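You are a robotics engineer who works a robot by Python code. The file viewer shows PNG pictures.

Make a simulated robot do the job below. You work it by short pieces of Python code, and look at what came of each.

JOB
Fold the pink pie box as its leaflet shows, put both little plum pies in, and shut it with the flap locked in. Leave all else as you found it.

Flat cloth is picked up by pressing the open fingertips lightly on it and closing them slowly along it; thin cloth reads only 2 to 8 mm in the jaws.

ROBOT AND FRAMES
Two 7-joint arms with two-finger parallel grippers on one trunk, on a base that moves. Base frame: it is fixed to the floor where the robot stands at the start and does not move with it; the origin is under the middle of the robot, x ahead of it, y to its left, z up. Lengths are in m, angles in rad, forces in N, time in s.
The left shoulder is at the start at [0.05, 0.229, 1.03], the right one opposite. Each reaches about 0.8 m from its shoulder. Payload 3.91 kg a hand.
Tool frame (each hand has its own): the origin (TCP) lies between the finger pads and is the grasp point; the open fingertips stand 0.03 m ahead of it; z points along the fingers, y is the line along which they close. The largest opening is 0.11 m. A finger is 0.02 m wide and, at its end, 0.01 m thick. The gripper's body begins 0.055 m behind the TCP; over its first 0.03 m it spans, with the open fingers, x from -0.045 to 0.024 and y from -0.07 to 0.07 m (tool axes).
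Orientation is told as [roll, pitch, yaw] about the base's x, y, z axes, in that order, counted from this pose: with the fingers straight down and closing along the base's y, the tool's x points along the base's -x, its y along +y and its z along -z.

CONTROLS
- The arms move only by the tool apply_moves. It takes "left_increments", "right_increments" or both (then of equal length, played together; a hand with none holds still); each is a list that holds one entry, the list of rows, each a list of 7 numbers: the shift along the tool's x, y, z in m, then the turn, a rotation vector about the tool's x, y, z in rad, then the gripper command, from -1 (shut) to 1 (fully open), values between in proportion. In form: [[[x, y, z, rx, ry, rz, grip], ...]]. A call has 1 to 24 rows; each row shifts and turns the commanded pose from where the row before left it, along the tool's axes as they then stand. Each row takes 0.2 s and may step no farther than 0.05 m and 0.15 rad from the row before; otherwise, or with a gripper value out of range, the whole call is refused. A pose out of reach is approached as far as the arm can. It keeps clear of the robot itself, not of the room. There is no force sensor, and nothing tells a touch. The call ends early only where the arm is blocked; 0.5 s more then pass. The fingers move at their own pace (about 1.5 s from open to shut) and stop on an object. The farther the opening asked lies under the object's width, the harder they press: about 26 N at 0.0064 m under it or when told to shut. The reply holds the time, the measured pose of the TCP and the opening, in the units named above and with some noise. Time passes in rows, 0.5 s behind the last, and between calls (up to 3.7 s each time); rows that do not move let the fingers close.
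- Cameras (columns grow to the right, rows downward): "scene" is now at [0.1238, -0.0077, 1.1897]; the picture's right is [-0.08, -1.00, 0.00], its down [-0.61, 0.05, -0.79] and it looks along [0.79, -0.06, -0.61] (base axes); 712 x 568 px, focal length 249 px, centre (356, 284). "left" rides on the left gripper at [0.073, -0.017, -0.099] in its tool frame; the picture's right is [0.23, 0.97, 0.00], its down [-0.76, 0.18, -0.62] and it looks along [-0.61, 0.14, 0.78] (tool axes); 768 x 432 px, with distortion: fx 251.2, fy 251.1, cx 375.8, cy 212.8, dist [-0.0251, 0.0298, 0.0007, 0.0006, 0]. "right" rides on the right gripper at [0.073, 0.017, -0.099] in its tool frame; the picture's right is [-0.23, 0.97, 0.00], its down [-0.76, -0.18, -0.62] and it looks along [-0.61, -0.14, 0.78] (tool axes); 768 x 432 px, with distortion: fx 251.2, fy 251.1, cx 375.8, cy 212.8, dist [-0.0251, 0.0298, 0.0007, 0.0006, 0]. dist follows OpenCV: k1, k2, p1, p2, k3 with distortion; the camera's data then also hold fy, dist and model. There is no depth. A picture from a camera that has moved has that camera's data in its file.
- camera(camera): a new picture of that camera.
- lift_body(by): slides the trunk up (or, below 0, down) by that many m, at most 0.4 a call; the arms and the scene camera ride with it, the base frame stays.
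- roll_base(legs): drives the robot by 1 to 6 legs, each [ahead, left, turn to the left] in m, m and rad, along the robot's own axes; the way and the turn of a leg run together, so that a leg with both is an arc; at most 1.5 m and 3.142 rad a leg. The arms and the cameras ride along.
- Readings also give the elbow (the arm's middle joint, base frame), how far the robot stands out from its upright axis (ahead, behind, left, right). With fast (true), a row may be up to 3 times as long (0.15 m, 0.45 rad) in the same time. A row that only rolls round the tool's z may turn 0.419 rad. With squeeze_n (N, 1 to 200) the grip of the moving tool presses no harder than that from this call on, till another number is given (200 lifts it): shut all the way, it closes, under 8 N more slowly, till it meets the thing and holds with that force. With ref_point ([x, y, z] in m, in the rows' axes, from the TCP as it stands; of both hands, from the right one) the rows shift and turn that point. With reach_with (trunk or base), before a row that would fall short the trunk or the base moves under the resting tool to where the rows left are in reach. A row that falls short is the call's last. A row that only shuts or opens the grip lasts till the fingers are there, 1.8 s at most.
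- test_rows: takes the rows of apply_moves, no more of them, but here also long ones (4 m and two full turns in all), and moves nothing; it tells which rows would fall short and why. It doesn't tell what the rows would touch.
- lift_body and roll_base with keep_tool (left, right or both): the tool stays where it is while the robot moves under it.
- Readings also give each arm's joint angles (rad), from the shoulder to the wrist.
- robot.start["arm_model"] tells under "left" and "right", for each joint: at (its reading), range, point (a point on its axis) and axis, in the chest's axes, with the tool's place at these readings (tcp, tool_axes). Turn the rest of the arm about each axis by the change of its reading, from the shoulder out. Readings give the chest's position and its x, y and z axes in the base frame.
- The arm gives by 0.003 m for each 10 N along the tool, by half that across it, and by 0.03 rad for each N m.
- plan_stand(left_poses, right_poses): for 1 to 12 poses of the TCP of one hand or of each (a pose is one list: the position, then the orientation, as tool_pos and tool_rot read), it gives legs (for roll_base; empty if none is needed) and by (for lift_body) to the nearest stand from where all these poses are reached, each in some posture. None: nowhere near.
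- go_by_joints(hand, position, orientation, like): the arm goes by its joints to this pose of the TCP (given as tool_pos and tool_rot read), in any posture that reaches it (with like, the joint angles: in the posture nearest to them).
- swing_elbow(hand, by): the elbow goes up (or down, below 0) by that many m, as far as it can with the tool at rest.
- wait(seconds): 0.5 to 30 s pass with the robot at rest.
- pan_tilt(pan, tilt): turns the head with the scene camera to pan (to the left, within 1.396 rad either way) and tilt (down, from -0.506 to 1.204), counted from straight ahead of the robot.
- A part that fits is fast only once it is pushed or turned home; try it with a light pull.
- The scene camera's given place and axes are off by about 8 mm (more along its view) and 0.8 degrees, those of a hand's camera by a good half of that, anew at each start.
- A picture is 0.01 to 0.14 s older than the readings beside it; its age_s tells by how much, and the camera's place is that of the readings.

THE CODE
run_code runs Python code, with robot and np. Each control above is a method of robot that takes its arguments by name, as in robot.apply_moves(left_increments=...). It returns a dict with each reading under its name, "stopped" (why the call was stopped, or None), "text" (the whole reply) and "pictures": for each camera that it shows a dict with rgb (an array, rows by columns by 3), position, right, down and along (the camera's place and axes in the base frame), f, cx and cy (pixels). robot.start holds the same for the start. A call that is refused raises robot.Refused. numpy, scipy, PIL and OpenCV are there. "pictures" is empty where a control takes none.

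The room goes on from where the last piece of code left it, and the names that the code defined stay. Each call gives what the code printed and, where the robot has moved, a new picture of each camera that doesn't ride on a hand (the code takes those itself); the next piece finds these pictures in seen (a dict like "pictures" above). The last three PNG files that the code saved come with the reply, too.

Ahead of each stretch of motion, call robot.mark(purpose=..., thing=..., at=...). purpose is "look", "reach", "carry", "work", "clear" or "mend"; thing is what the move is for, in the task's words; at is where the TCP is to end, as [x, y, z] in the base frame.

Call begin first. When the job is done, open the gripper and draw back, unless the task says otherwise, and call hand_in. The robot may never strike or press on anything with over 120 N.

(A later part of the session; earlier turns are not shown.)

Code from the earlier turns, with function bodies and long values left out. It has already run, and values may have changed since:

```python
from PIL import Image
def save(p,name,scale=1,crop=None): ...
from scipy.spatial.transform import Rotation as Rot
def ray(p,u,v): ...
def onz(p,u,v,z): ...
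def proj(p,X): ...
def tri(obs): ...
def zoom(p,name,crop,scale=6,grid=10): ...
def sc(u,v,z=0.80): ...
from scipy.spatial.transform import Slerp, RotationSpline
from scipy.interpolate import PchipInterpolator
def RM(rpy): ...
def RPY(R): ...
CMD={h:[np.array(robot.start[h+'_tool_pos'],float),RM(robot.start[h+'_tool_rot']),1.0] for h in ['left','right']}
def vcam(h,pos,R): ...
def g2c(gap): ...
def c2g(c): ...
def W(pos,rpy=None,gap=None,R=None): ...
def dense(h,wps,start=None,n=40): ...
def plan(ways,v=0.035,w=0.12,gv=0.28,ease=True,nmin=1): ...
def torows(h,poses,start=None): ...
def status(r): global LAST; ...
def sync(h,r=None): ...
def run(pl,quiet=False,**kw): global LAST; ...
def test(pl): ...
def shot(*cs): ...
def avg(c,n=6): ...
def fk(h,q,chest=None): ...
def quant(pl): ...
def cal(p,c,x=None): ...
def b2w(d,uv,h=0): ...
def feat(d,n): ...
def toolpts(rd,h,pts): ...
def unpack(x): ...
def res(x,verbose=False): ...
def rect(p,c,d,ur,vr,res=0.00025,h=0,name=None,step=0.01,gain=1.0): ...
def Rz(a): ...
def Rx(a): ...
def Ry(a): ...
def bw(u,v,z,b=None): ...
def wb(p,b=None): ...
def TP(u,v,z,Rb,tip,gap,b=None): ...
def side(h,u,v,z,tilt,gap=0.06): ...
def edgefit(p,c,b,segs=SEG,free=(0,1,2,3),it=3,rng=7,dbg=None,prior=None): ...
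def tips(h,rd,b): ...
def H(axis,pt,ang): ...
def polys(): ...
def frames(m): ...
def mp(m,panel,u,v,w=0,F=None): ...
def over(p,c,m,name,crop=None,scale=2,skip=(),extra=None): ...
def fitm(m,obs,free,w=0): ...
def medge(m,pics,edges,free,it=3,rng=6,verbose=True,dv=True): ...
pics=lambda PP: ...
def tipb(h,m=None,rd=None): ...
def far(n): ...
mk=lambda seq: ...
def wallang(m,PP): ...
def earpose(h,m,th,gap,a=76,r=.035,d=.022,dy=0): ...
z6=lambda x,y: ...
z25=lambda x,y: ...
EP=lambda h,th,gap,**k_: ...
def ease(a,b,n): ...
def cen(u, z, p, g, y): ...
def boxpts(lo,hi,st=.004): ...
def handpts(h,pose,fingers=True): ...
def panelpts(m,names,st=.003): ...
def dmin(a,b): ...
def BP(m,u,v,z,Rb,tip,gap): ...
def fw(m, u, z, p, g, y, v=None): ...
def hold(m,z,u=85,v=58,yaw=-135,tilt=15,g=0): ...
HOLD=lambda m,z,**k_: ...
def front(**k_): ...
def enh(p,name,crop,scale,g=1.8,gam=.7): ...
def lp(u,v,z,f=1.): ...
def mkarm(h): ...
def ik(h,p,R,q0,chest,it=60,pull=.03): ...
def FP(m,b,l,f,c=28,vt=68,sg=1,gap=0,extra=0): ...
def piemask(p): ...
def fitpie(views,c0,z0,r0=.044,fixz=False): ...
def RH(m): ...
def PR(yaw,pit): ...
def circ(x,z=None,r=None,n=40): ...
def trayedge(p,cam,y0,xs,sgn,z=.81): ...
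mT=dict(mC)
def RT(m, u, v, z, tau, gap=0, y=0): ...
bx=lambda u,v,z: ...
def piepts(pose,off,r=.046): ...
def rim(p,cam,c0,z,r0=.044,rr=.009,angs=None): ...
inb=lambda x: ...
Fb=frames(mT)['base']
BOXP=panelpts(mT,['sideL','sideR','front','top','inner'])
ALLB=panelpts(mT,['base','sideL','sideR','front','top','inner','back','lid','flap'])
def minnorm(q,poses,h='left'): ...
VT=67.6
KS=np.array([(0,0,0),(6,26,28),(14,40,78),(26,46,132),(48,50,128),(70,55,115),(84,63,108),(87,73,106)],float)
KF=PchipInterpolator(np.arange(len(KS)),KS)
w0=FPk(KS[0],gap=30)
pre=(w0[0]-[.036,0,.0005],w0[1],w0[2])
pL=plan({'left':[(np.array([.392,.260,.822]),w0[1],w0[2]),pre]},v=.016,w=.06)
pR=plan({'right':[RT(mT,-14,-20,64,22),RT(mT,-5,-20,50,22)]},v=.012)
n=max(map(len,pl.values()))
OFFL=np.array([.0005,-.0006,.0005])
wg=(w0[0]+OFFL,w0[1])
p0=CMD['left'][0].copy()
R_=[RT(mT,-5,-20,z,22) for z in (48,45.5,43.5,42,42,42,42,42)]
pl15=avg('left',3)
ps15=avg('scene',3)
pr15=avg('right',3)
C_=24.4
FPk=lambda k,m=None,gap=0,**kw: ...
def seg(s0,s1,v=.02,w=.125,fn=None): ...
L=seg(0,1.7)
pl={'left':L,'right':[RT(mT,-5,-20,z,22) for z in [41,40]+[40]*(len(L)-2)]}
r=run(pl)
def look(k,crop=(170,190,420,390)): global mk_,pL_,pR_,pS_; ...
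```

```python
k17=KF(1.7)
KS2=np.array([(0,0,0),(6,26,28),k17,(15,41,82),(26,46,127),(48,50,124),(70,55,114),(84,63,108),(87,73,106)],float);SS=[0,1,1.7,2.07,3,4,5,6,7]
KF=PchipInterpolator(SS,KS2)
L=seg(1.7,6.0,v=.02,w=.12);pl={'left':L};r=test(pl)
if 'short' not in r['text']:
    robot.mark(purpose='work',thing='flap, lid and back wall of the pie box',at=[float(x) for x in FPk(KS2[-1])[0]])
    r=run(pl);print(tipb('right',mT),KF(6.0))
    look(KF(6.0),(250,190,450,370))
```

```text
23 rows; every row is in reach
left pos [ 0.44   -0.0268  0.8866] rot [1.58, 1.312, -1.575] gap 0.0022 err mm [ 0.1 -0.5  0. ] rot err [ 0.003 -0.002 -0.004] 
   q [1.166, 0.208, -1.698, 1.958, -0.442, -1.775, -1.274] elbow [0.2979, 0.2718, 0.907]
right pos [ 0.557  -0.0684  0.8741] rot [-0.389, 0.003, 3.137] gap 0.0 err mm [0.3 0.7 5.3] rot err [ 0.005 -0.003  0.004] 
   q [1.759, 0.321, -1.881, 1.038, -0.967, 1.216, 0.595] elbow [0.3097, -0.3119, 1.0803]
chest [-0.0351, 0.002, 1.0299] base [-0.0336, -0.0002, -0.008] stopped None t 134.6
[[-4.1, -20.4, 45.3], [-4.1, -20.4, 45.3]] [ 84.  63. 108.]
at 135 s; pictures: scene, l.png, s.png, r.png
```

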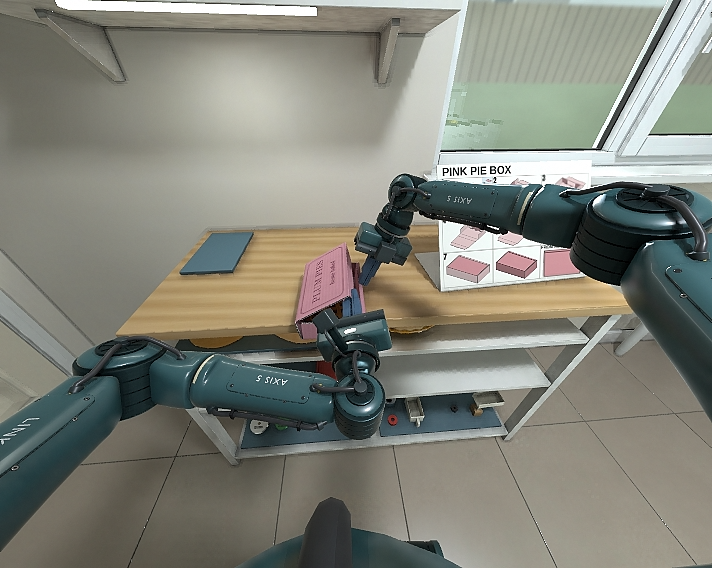

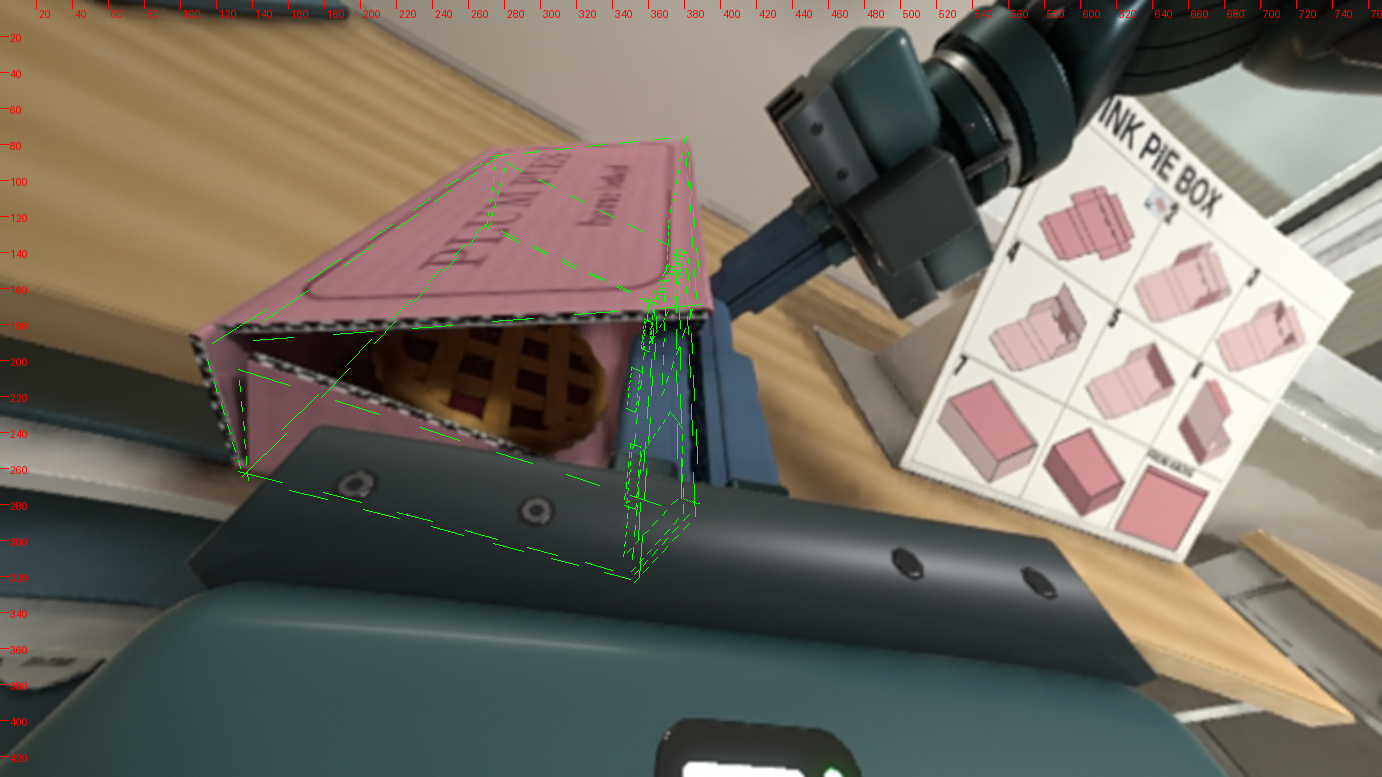

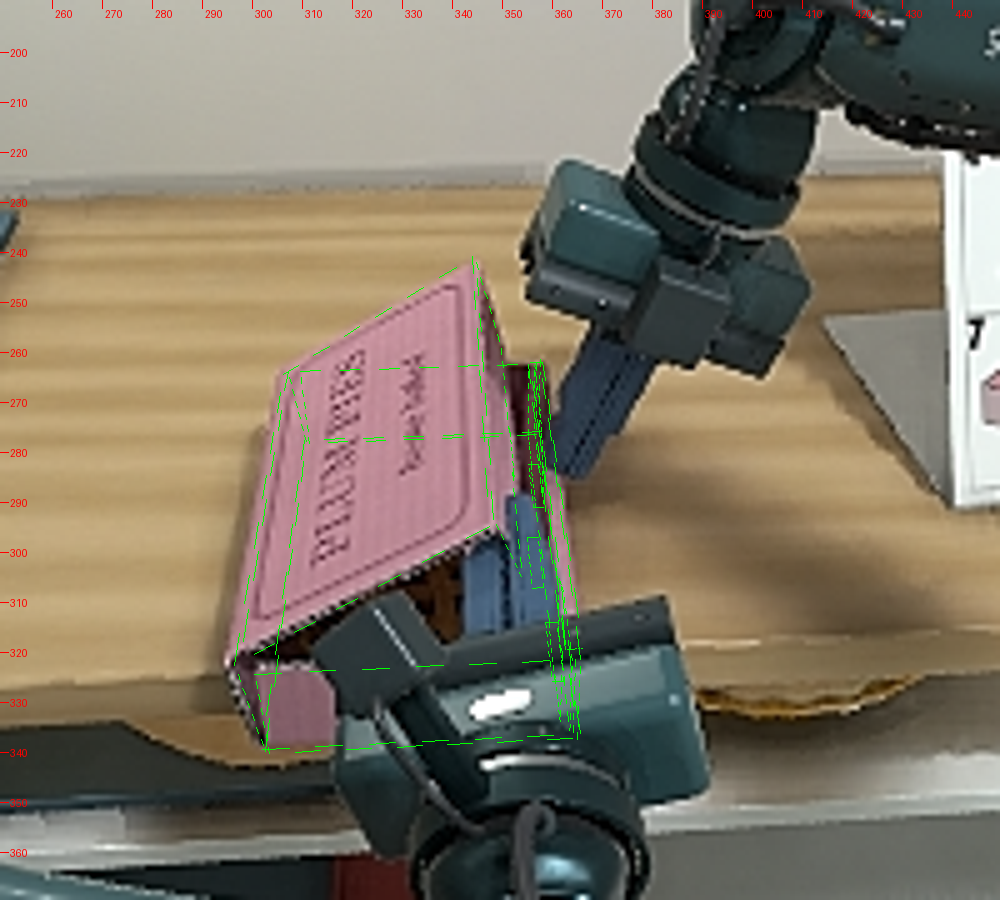

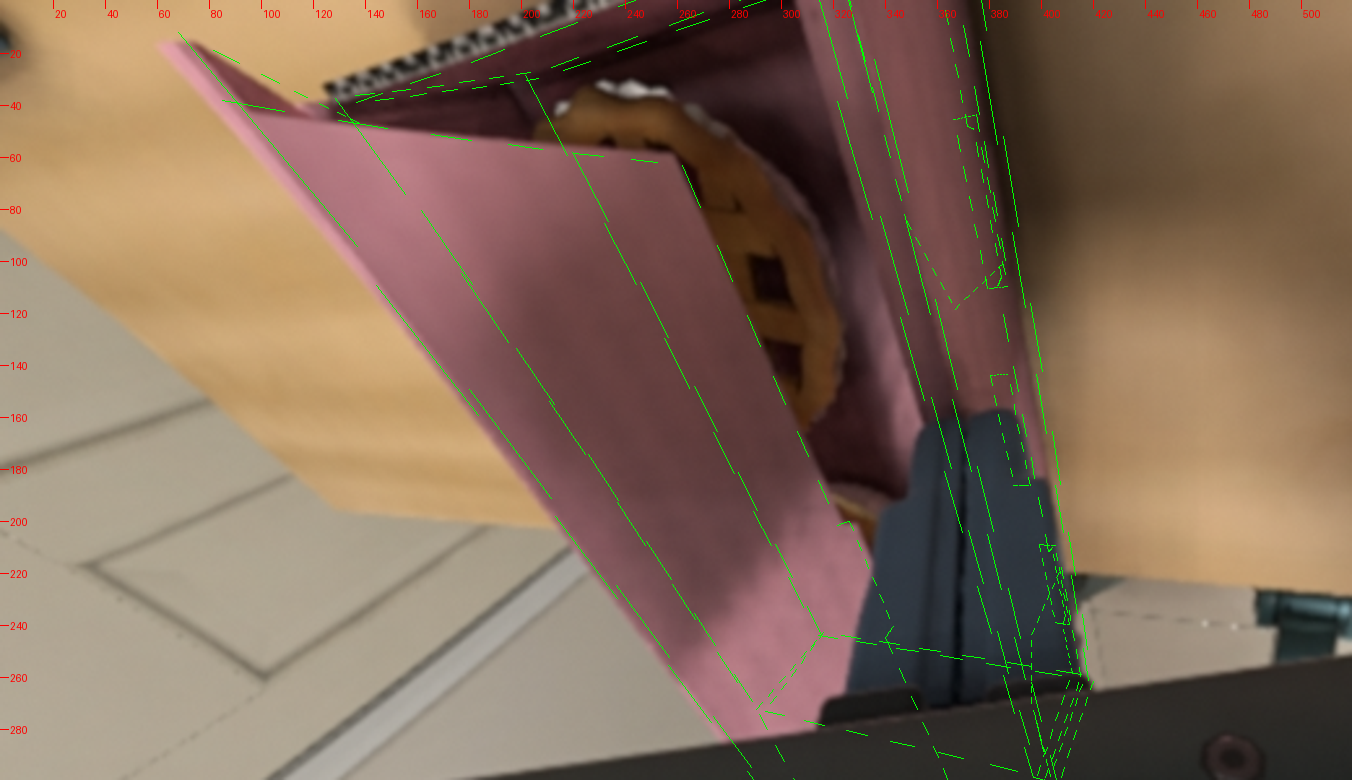

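```python
def lidpt(m,b,l,dd=84,v=-4):
    T=frames(dict(m,back=b,lid=l))['lid'];return inb((T@[.1705+dd/1000,v/1000,-.00115,1])[:3])
def RL(b,l,dz=0,du=0,tau=3,dd=84,v=-4):
    p=lidpt(mT,b,l,dd,v);return RT(mT,p[0]+du-1,v,p[2]+dz-.4,tau,0,-6)
print(lidpt(mT,87,73),lidpt(mT,90,90))
L=seg(6,7,v=.009)
m7=dict(mT,back=87,lid=73,flap=106);w7=FPk(KS2[-1]);LP=handpts('left',(w7[0],w7[1],g2c(.0023)));LIDP=panelpts(m7,['lid','flap'])
rw=[RT(mT,-9,-19,66,21),RT(mT,-4,-14,100,15),RT(mT,22,-8,108,8),RL(87,73,9),RL(87,73,-1.2)]
pR=plan({'right':rw},v=[.018,.022,.022,.018,.007],w=.08)
print([dmin(handpts('right',a),LIDP) for a in pR['right']],min(dmin(handpts('right',a),LP) for a in pR['right']))
hr=tuple(CMD['right'])
pl={'left':L+[L[-1]]*len(pR['right']),'right':[hr]*len(L)+pR['right']};r=test(pl)
if 'short' not in r['text']:
    robot.mark(purpose='work',thing='flap of the pie box, tucked inside the front wall',at=[float(x) for x in w7[0]])
    r=run({'left':L});print(tipb('left',mT))
    look(KS2[-1],(270,210,430,360))
```

```text
[49.3 -4.  74.7] [41.5 -4.  46.2]
[13, 16, 17, 22, 22, 20, 15, 7, 1, 1] 63
14 rows; every row is in reach
left pos [ 0.44   -0.0351  0.8633] rot [1.591, 1.503, -1.562] gap 0.0022 err mm [0.2 0.8 1.1] rot err [ 0.002 -0.001 -0.003] 
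   q [1.183, 0.161, -1.787, 1.888, -0.426, -1.789, -1.372] elbow [0.3013, 0.2598, 0.91]
right pos [ 0.5577 -0.0671  0.8732] rot [-0.393, 0.004, 3.137] gap 0.0 err mm [1.  2.  4.4] rot err [ 0.009 -0.004  0.004] 
   q [1.758, 0.321, -1.88, 1.038, -0.967, 1.215, 0.595] elbow [0.3097, -0.3119, 1.0803]
chest [-0.0351, 0.0021, 1.0302] base [-0.0336, -0.0002, -0.008] stopped None t 135.8
[[17.8, 66.9, 62.3], [15.6, 67.0, 62.4]]
at 136 s; pictures: scene, l.png, s.png, r.png
```

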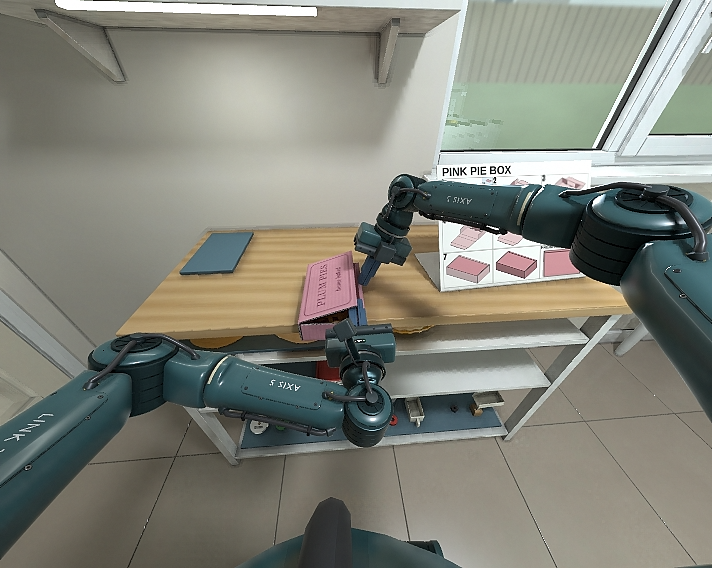

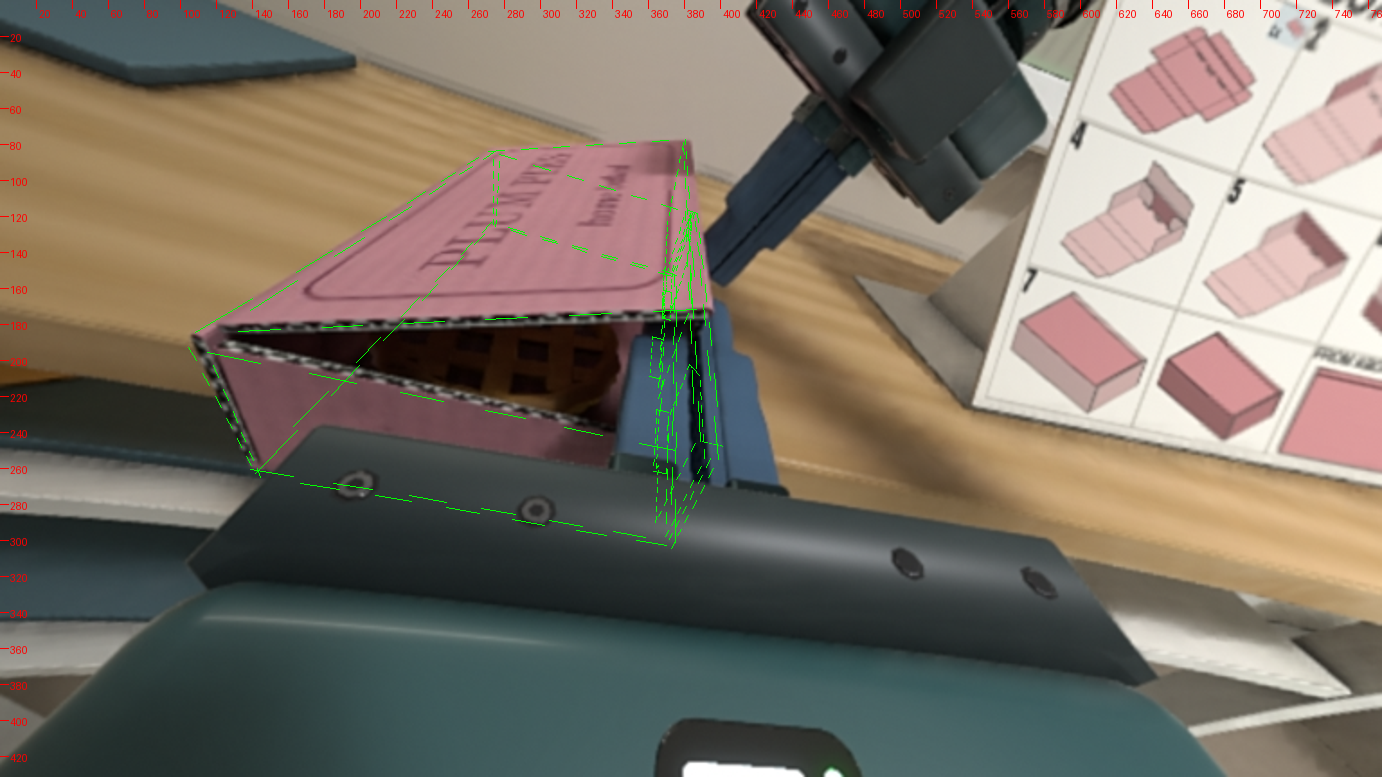

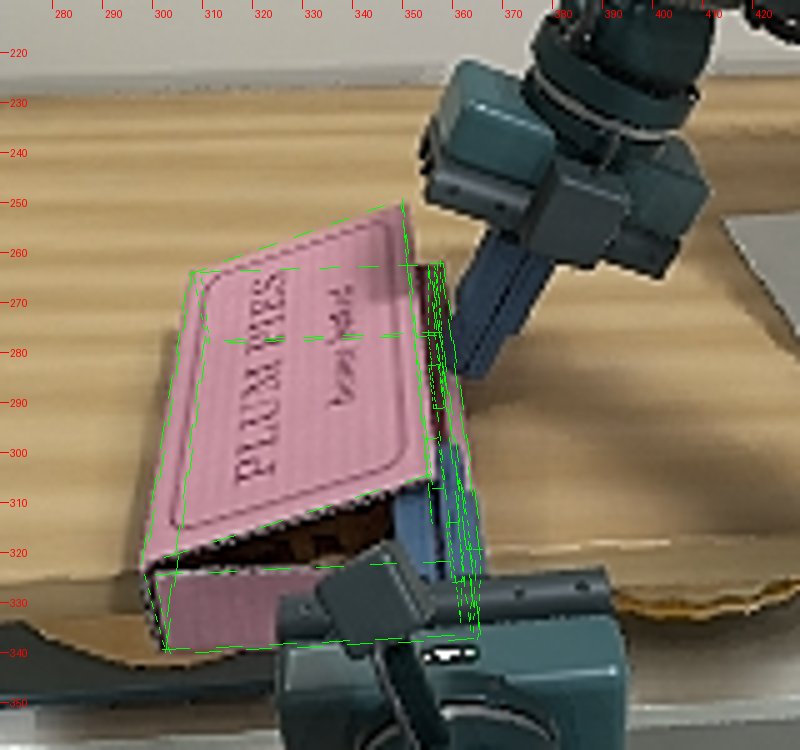

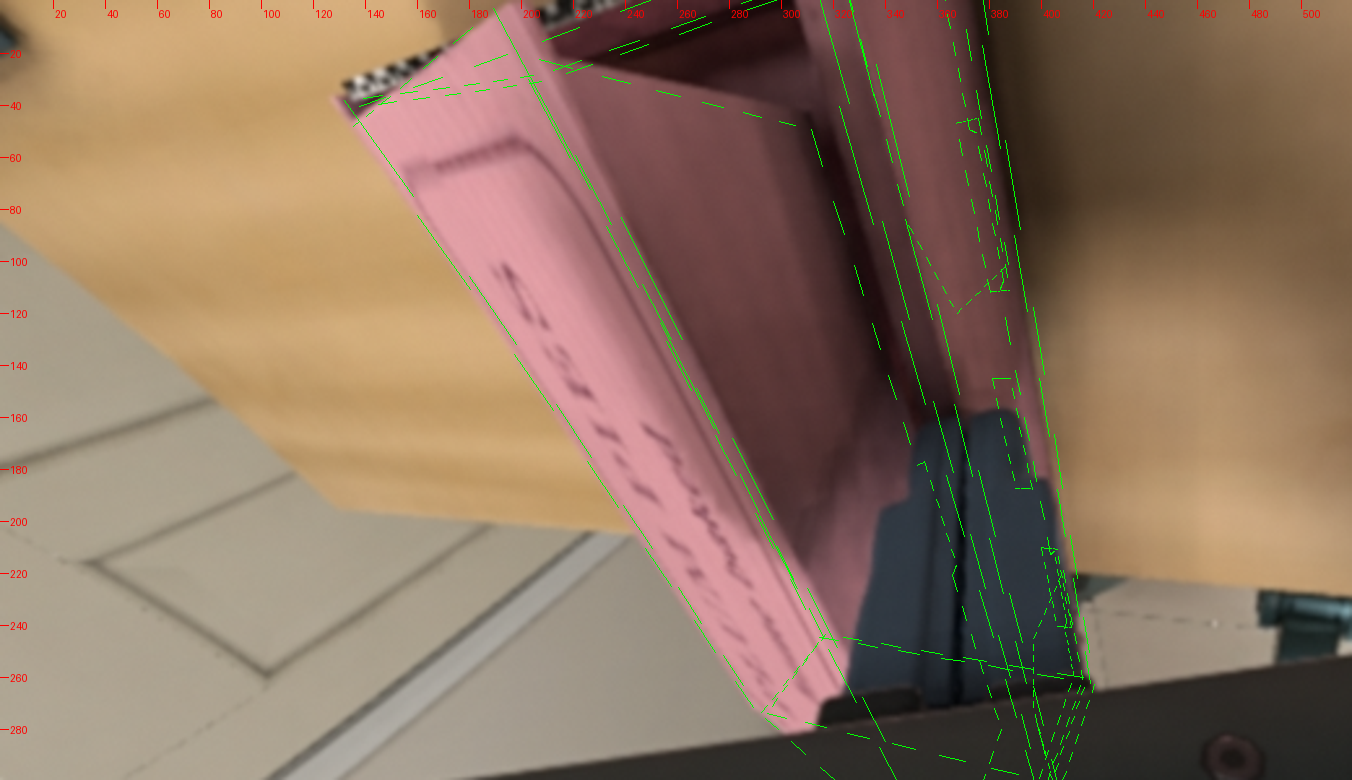

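```python
robot.mark(purpose='reach',thing='lid of the pie box',at=[float(x) for x in pR['right'][-1][0]])
r=run(pR);print(tipb('left',mT),tipb('right',mT))
look(KS2[-1],(270,210,430,360))
```

```text
left pos [ 0.4405 -0.0371  0.8625] rot [1.588, 1.503, -1.565] gap 0.0022 err mm [ 0.7 -1.2  0.3] rot err [ 0.002 -0.001 -0.003] 
   q [1.182, 0.161, -1.787, 1.888, -0.428, -1.789, -1.37] elbow [0.3004, 0.2599, 0.9082]
right pos [0.5402 0.002  0.9074] rot [-0.055, -0.002, 3.136] gap 0.0 err mm [-1.1  2.   3. ] rot err [0.003 0.002 0.003] 
   q [1.861, -0.021, -1.962, 0.831, -1.051, 1.454, 0.771] elbow [0.3116, -0.205, 1.111]
chest [-0.0348, 0.0019, 1.0302] base [-0.0336, -0.0002, -0.008] stopped None t 138.0
[[15.8, 66.4, 61.5], [13.6, 66.4, 61.6]] [[56.4, -2.9, 76.4], [56.4, -2.9, 76.4]]
at 138 s; pictures: scene, l.png, s.png, r.png
```

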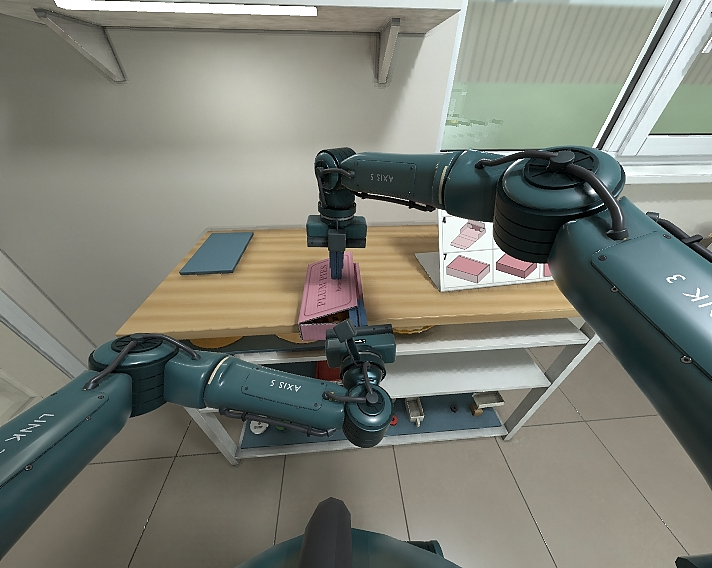

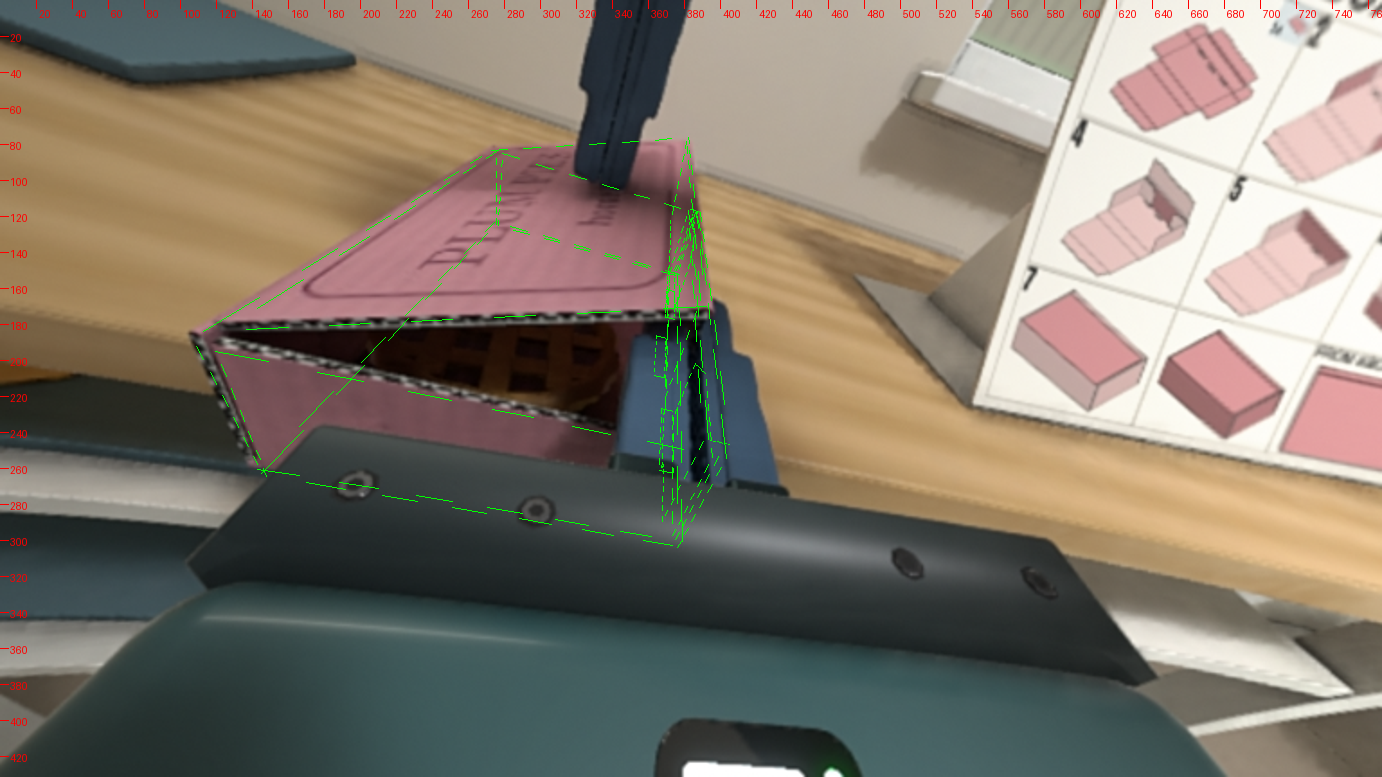

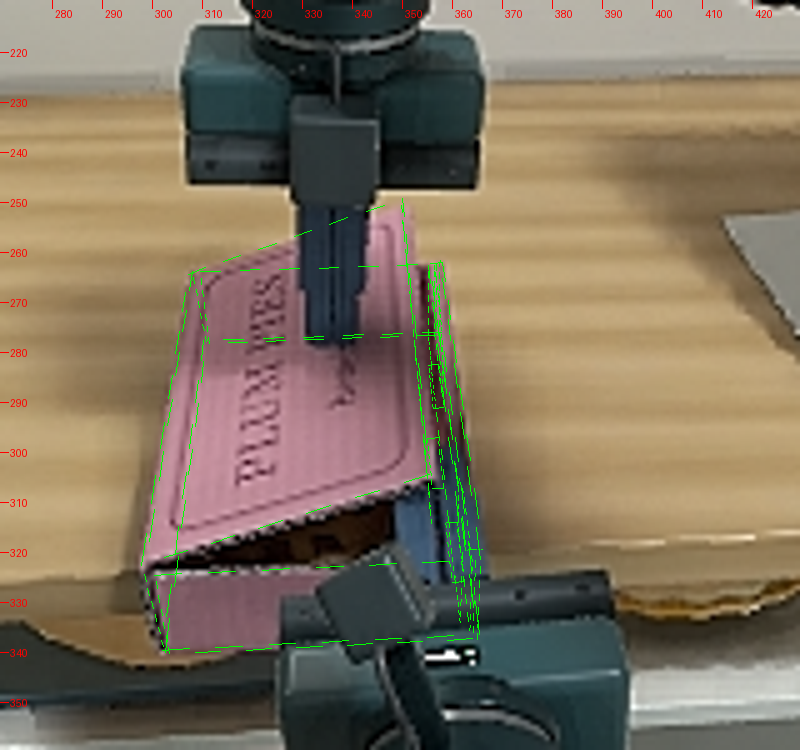

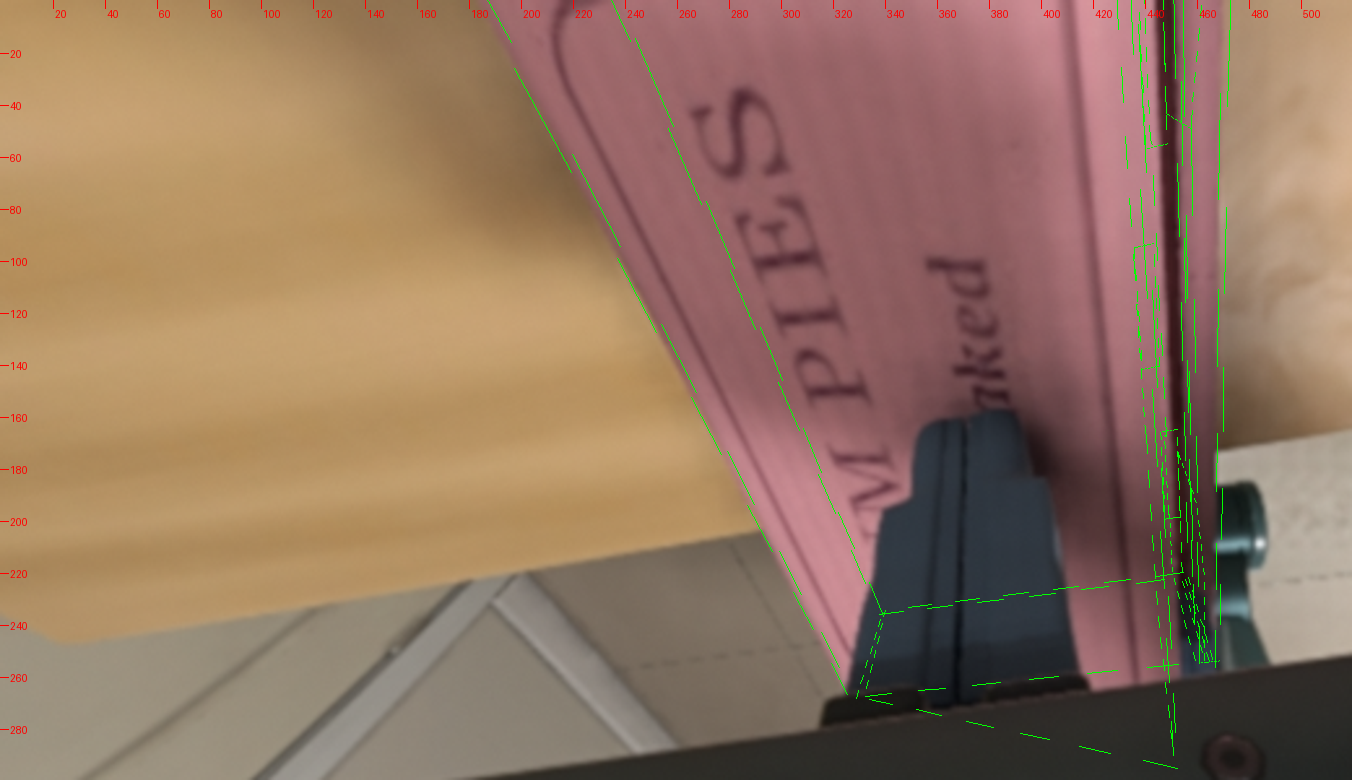

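```python
pl0,Rl0=CMD['left'][0].copy(),CMD['left'][1].copy();zl=Rl0[:,2];g11=g2c(.011)
L=[(pl0,Rl0,g11)]*3+[(pl0-zl*a,Rl0,g11) for a in (.008,.024,.042,.054)]
R_=[RL(87,73,-1.2),RL(87.2,73.7,-1.5),RL(87.5,74.5,-1.8)]+[RL(87.5,74.5,-1.8)]*4
xu=Fb[:3,0];zv=-Fb[:3,1];Rpush=np.c_[[0,0,1.],np.cross(zv,[0,0,1.]),zv];print(Rpush.round(2),Rl0.round(2))
prepush=bx(60,107.5+16,22)-.03*zv
L2=[(pl0-zl*.054)*(1-a)+prepush*a-zv*.006*np.sin(np.pi*a) for a in ease(0,1,6)];Rs=Slerp([0,1],Rot.from_matrix([Rl0,Rpush]))(ease(0,1,6)).as_matrix()
L+=[(p,R,g2c(g)) for p,R,g in zip(L2,Rs,(.02,.035,.05,.065,.08,.08))]
R_+=[RL(b,l,-2) for b,l in ((87.8,75.8),(88.2,78),(88.6,80.3),(89,82.5),(89.3,84.2),(89.5,85))]
pl={'left':L,'right':R_};print([dmin(handpts('left',a),BOXP) for a in L]);r=test(pl)
if 'short' not in r['text']:
    robot.mark(purpose='work',thing='lid of the pie box, pushed shut',at=[float(x) for x in RL(90,90)[0]])
    r=run(pl);print(tipb('left',mT),tipb('right',mT))
    look((89.5,85,95),(270,210,430,360))
```

```text
[[ 0.   -0.01  1.  ]
 [ 0.   -1.   -0.01]
 [ 1.    0.   -0.  ]] [[ 0.   -0.01  1.  ]
 [ 0.07 -1.   -0.01]
 [ 1.    0.07  0.  ]]
[4, 4, 4, 5, 5, 6, 15, 16, 19, 21, 21, 19, 17]
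13 rows; every row is in reach
left pos [0.384  0.0082 0.823 ] rot [3.118, 1.567, -0.034] gap 0.0797 err mm [ 0.2 -0.4 -0. ] rot err [-0.    -0.004 -0.002] 
   q [0.918, 0.312, -1.763, 2.053, -0.728, -1.81, -1.543] elbow [0.2533, 0.3049, 0.8437]
right pos [ 0.542  -0.006   0.8835] rot [-0.056, -0.001, 3.135] gap 0.0 err mm [0.8 0.9 0.4] rot err [0.004 0.001 0.002] 
   q [1.833, 0.005, -1.976, 0.871, -1.068, 1.407, 0.777] elbow [0.3167, -0.2142, 1.0999]
chest [-0.0342, 0.0008, 1.0292] base [-0.0336, -0.0002, -0.008] stopped None t 141.2
[[99.4, 123.3, 22.1], [19.7, 123.4, 22.1]] [[48.4, -4.8, 52.5], [48.4, -4.8, 52.5]]
at 141 s; pictures: scene, l.png, s.png, r.png
```

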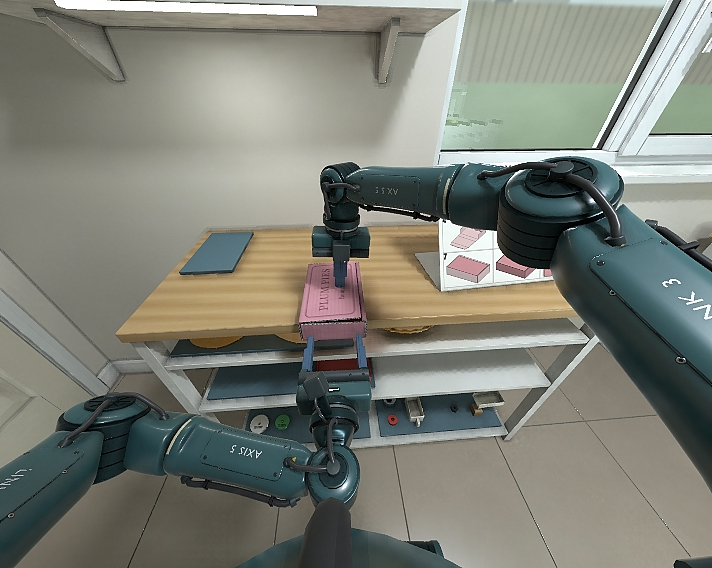

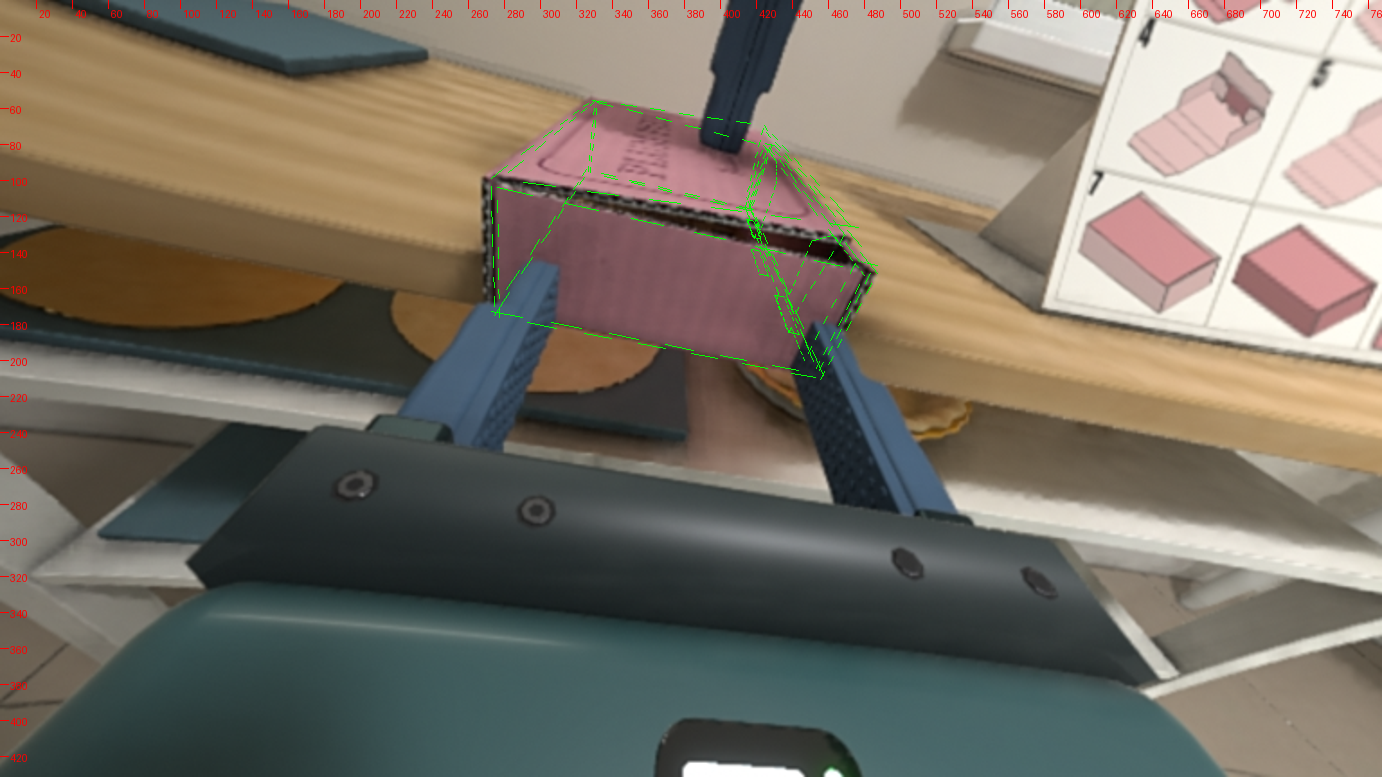

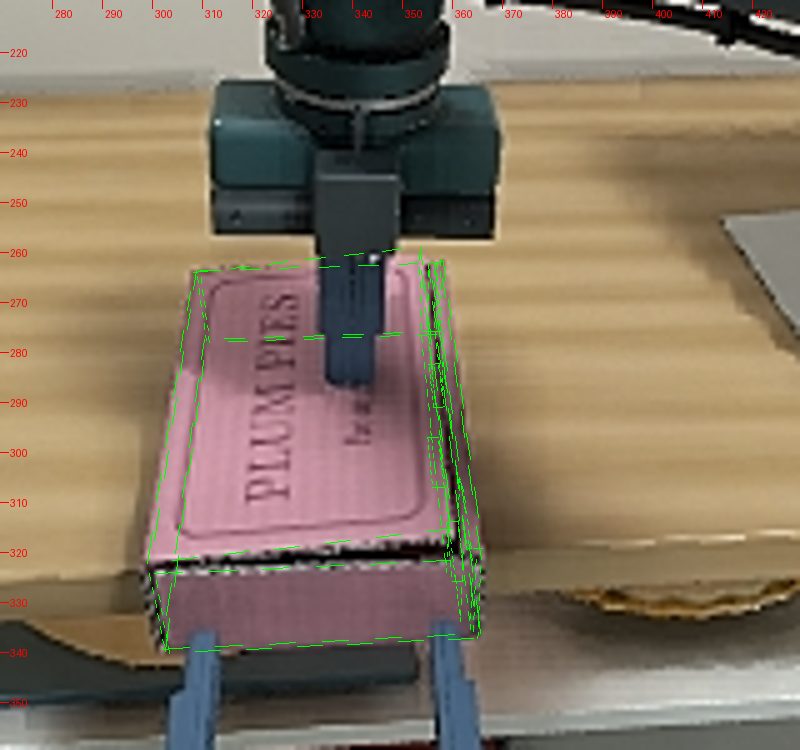

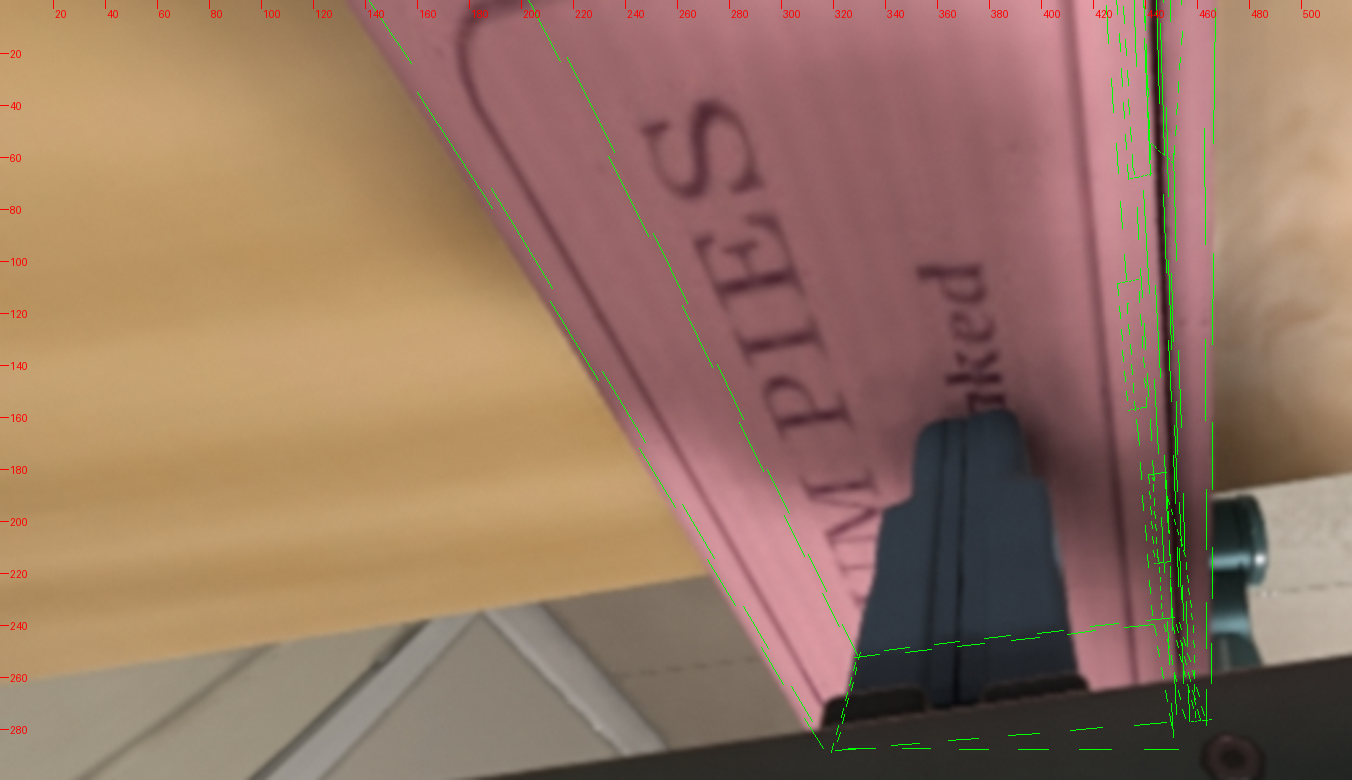

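```python
R_=[RL(89.7,87,-2,-.3),RL(90,89,-2.5,-.6),RL(90,90,-4,-.8),RL(90,90,-6.5,-1),RL(90,90,-8,-1),RL(90,90,-8,-1)]
pl={'right':R_};r=test(pl)
robot.mark(purpose='work',thing='lid of the pie box, pressed home',at=[float(x) for x in R_[-1][0]])
r=run(pl);print(tipb('right',mT))
pLp=avg('left',4);pRp=avg('right',3);pSp=avg('scene',3)
zoom(pLp,'l.png',(250,40,510,220),5.5);zoom(pSp,'s.png',(280,240,390,350),8);Image.fromarray(np.asarray(pRp['rgb'])).resize((1536,864),Image.BICUBIC).save('r.png')
```

```text
6 rows; every row is in reach
left pos [0.3825 0.0091 0.823 ] rot [3.023, 1.566, -0.127] gap 0.0797 err mm [-1.3  0.5 -0. ] rot err [-0.001 -0.005  0.   ] 
   q [0.918, 0.311, -1.766, 2.053, -0.73, -1.81, -1.539] elbow [0.2533, 0.3049, 0.8437]
right pos [ 0.5397 -0.0078  0.8773] rot [-0.056, -0.001, 3.135] gap 0.0 err mm [-1.5  1.   8.2] rot err [0.004 0.001 0.002] 
   q [1.82, 0.01, -1.979, 0.876, -1.075, 1.396, 0.778] elbow [0.3179, -0.2124, 1.0975]
chest [-0.0352, 0.0005, 1.0294] base [-0.0337, -0.0002, -0.008] stopped None t 142.5
[[46.6, -2.5, 46.3], [46.6, -2.5, 46.3]]
at 143 s; pictures: scene, l.png, s.png, r.png
```

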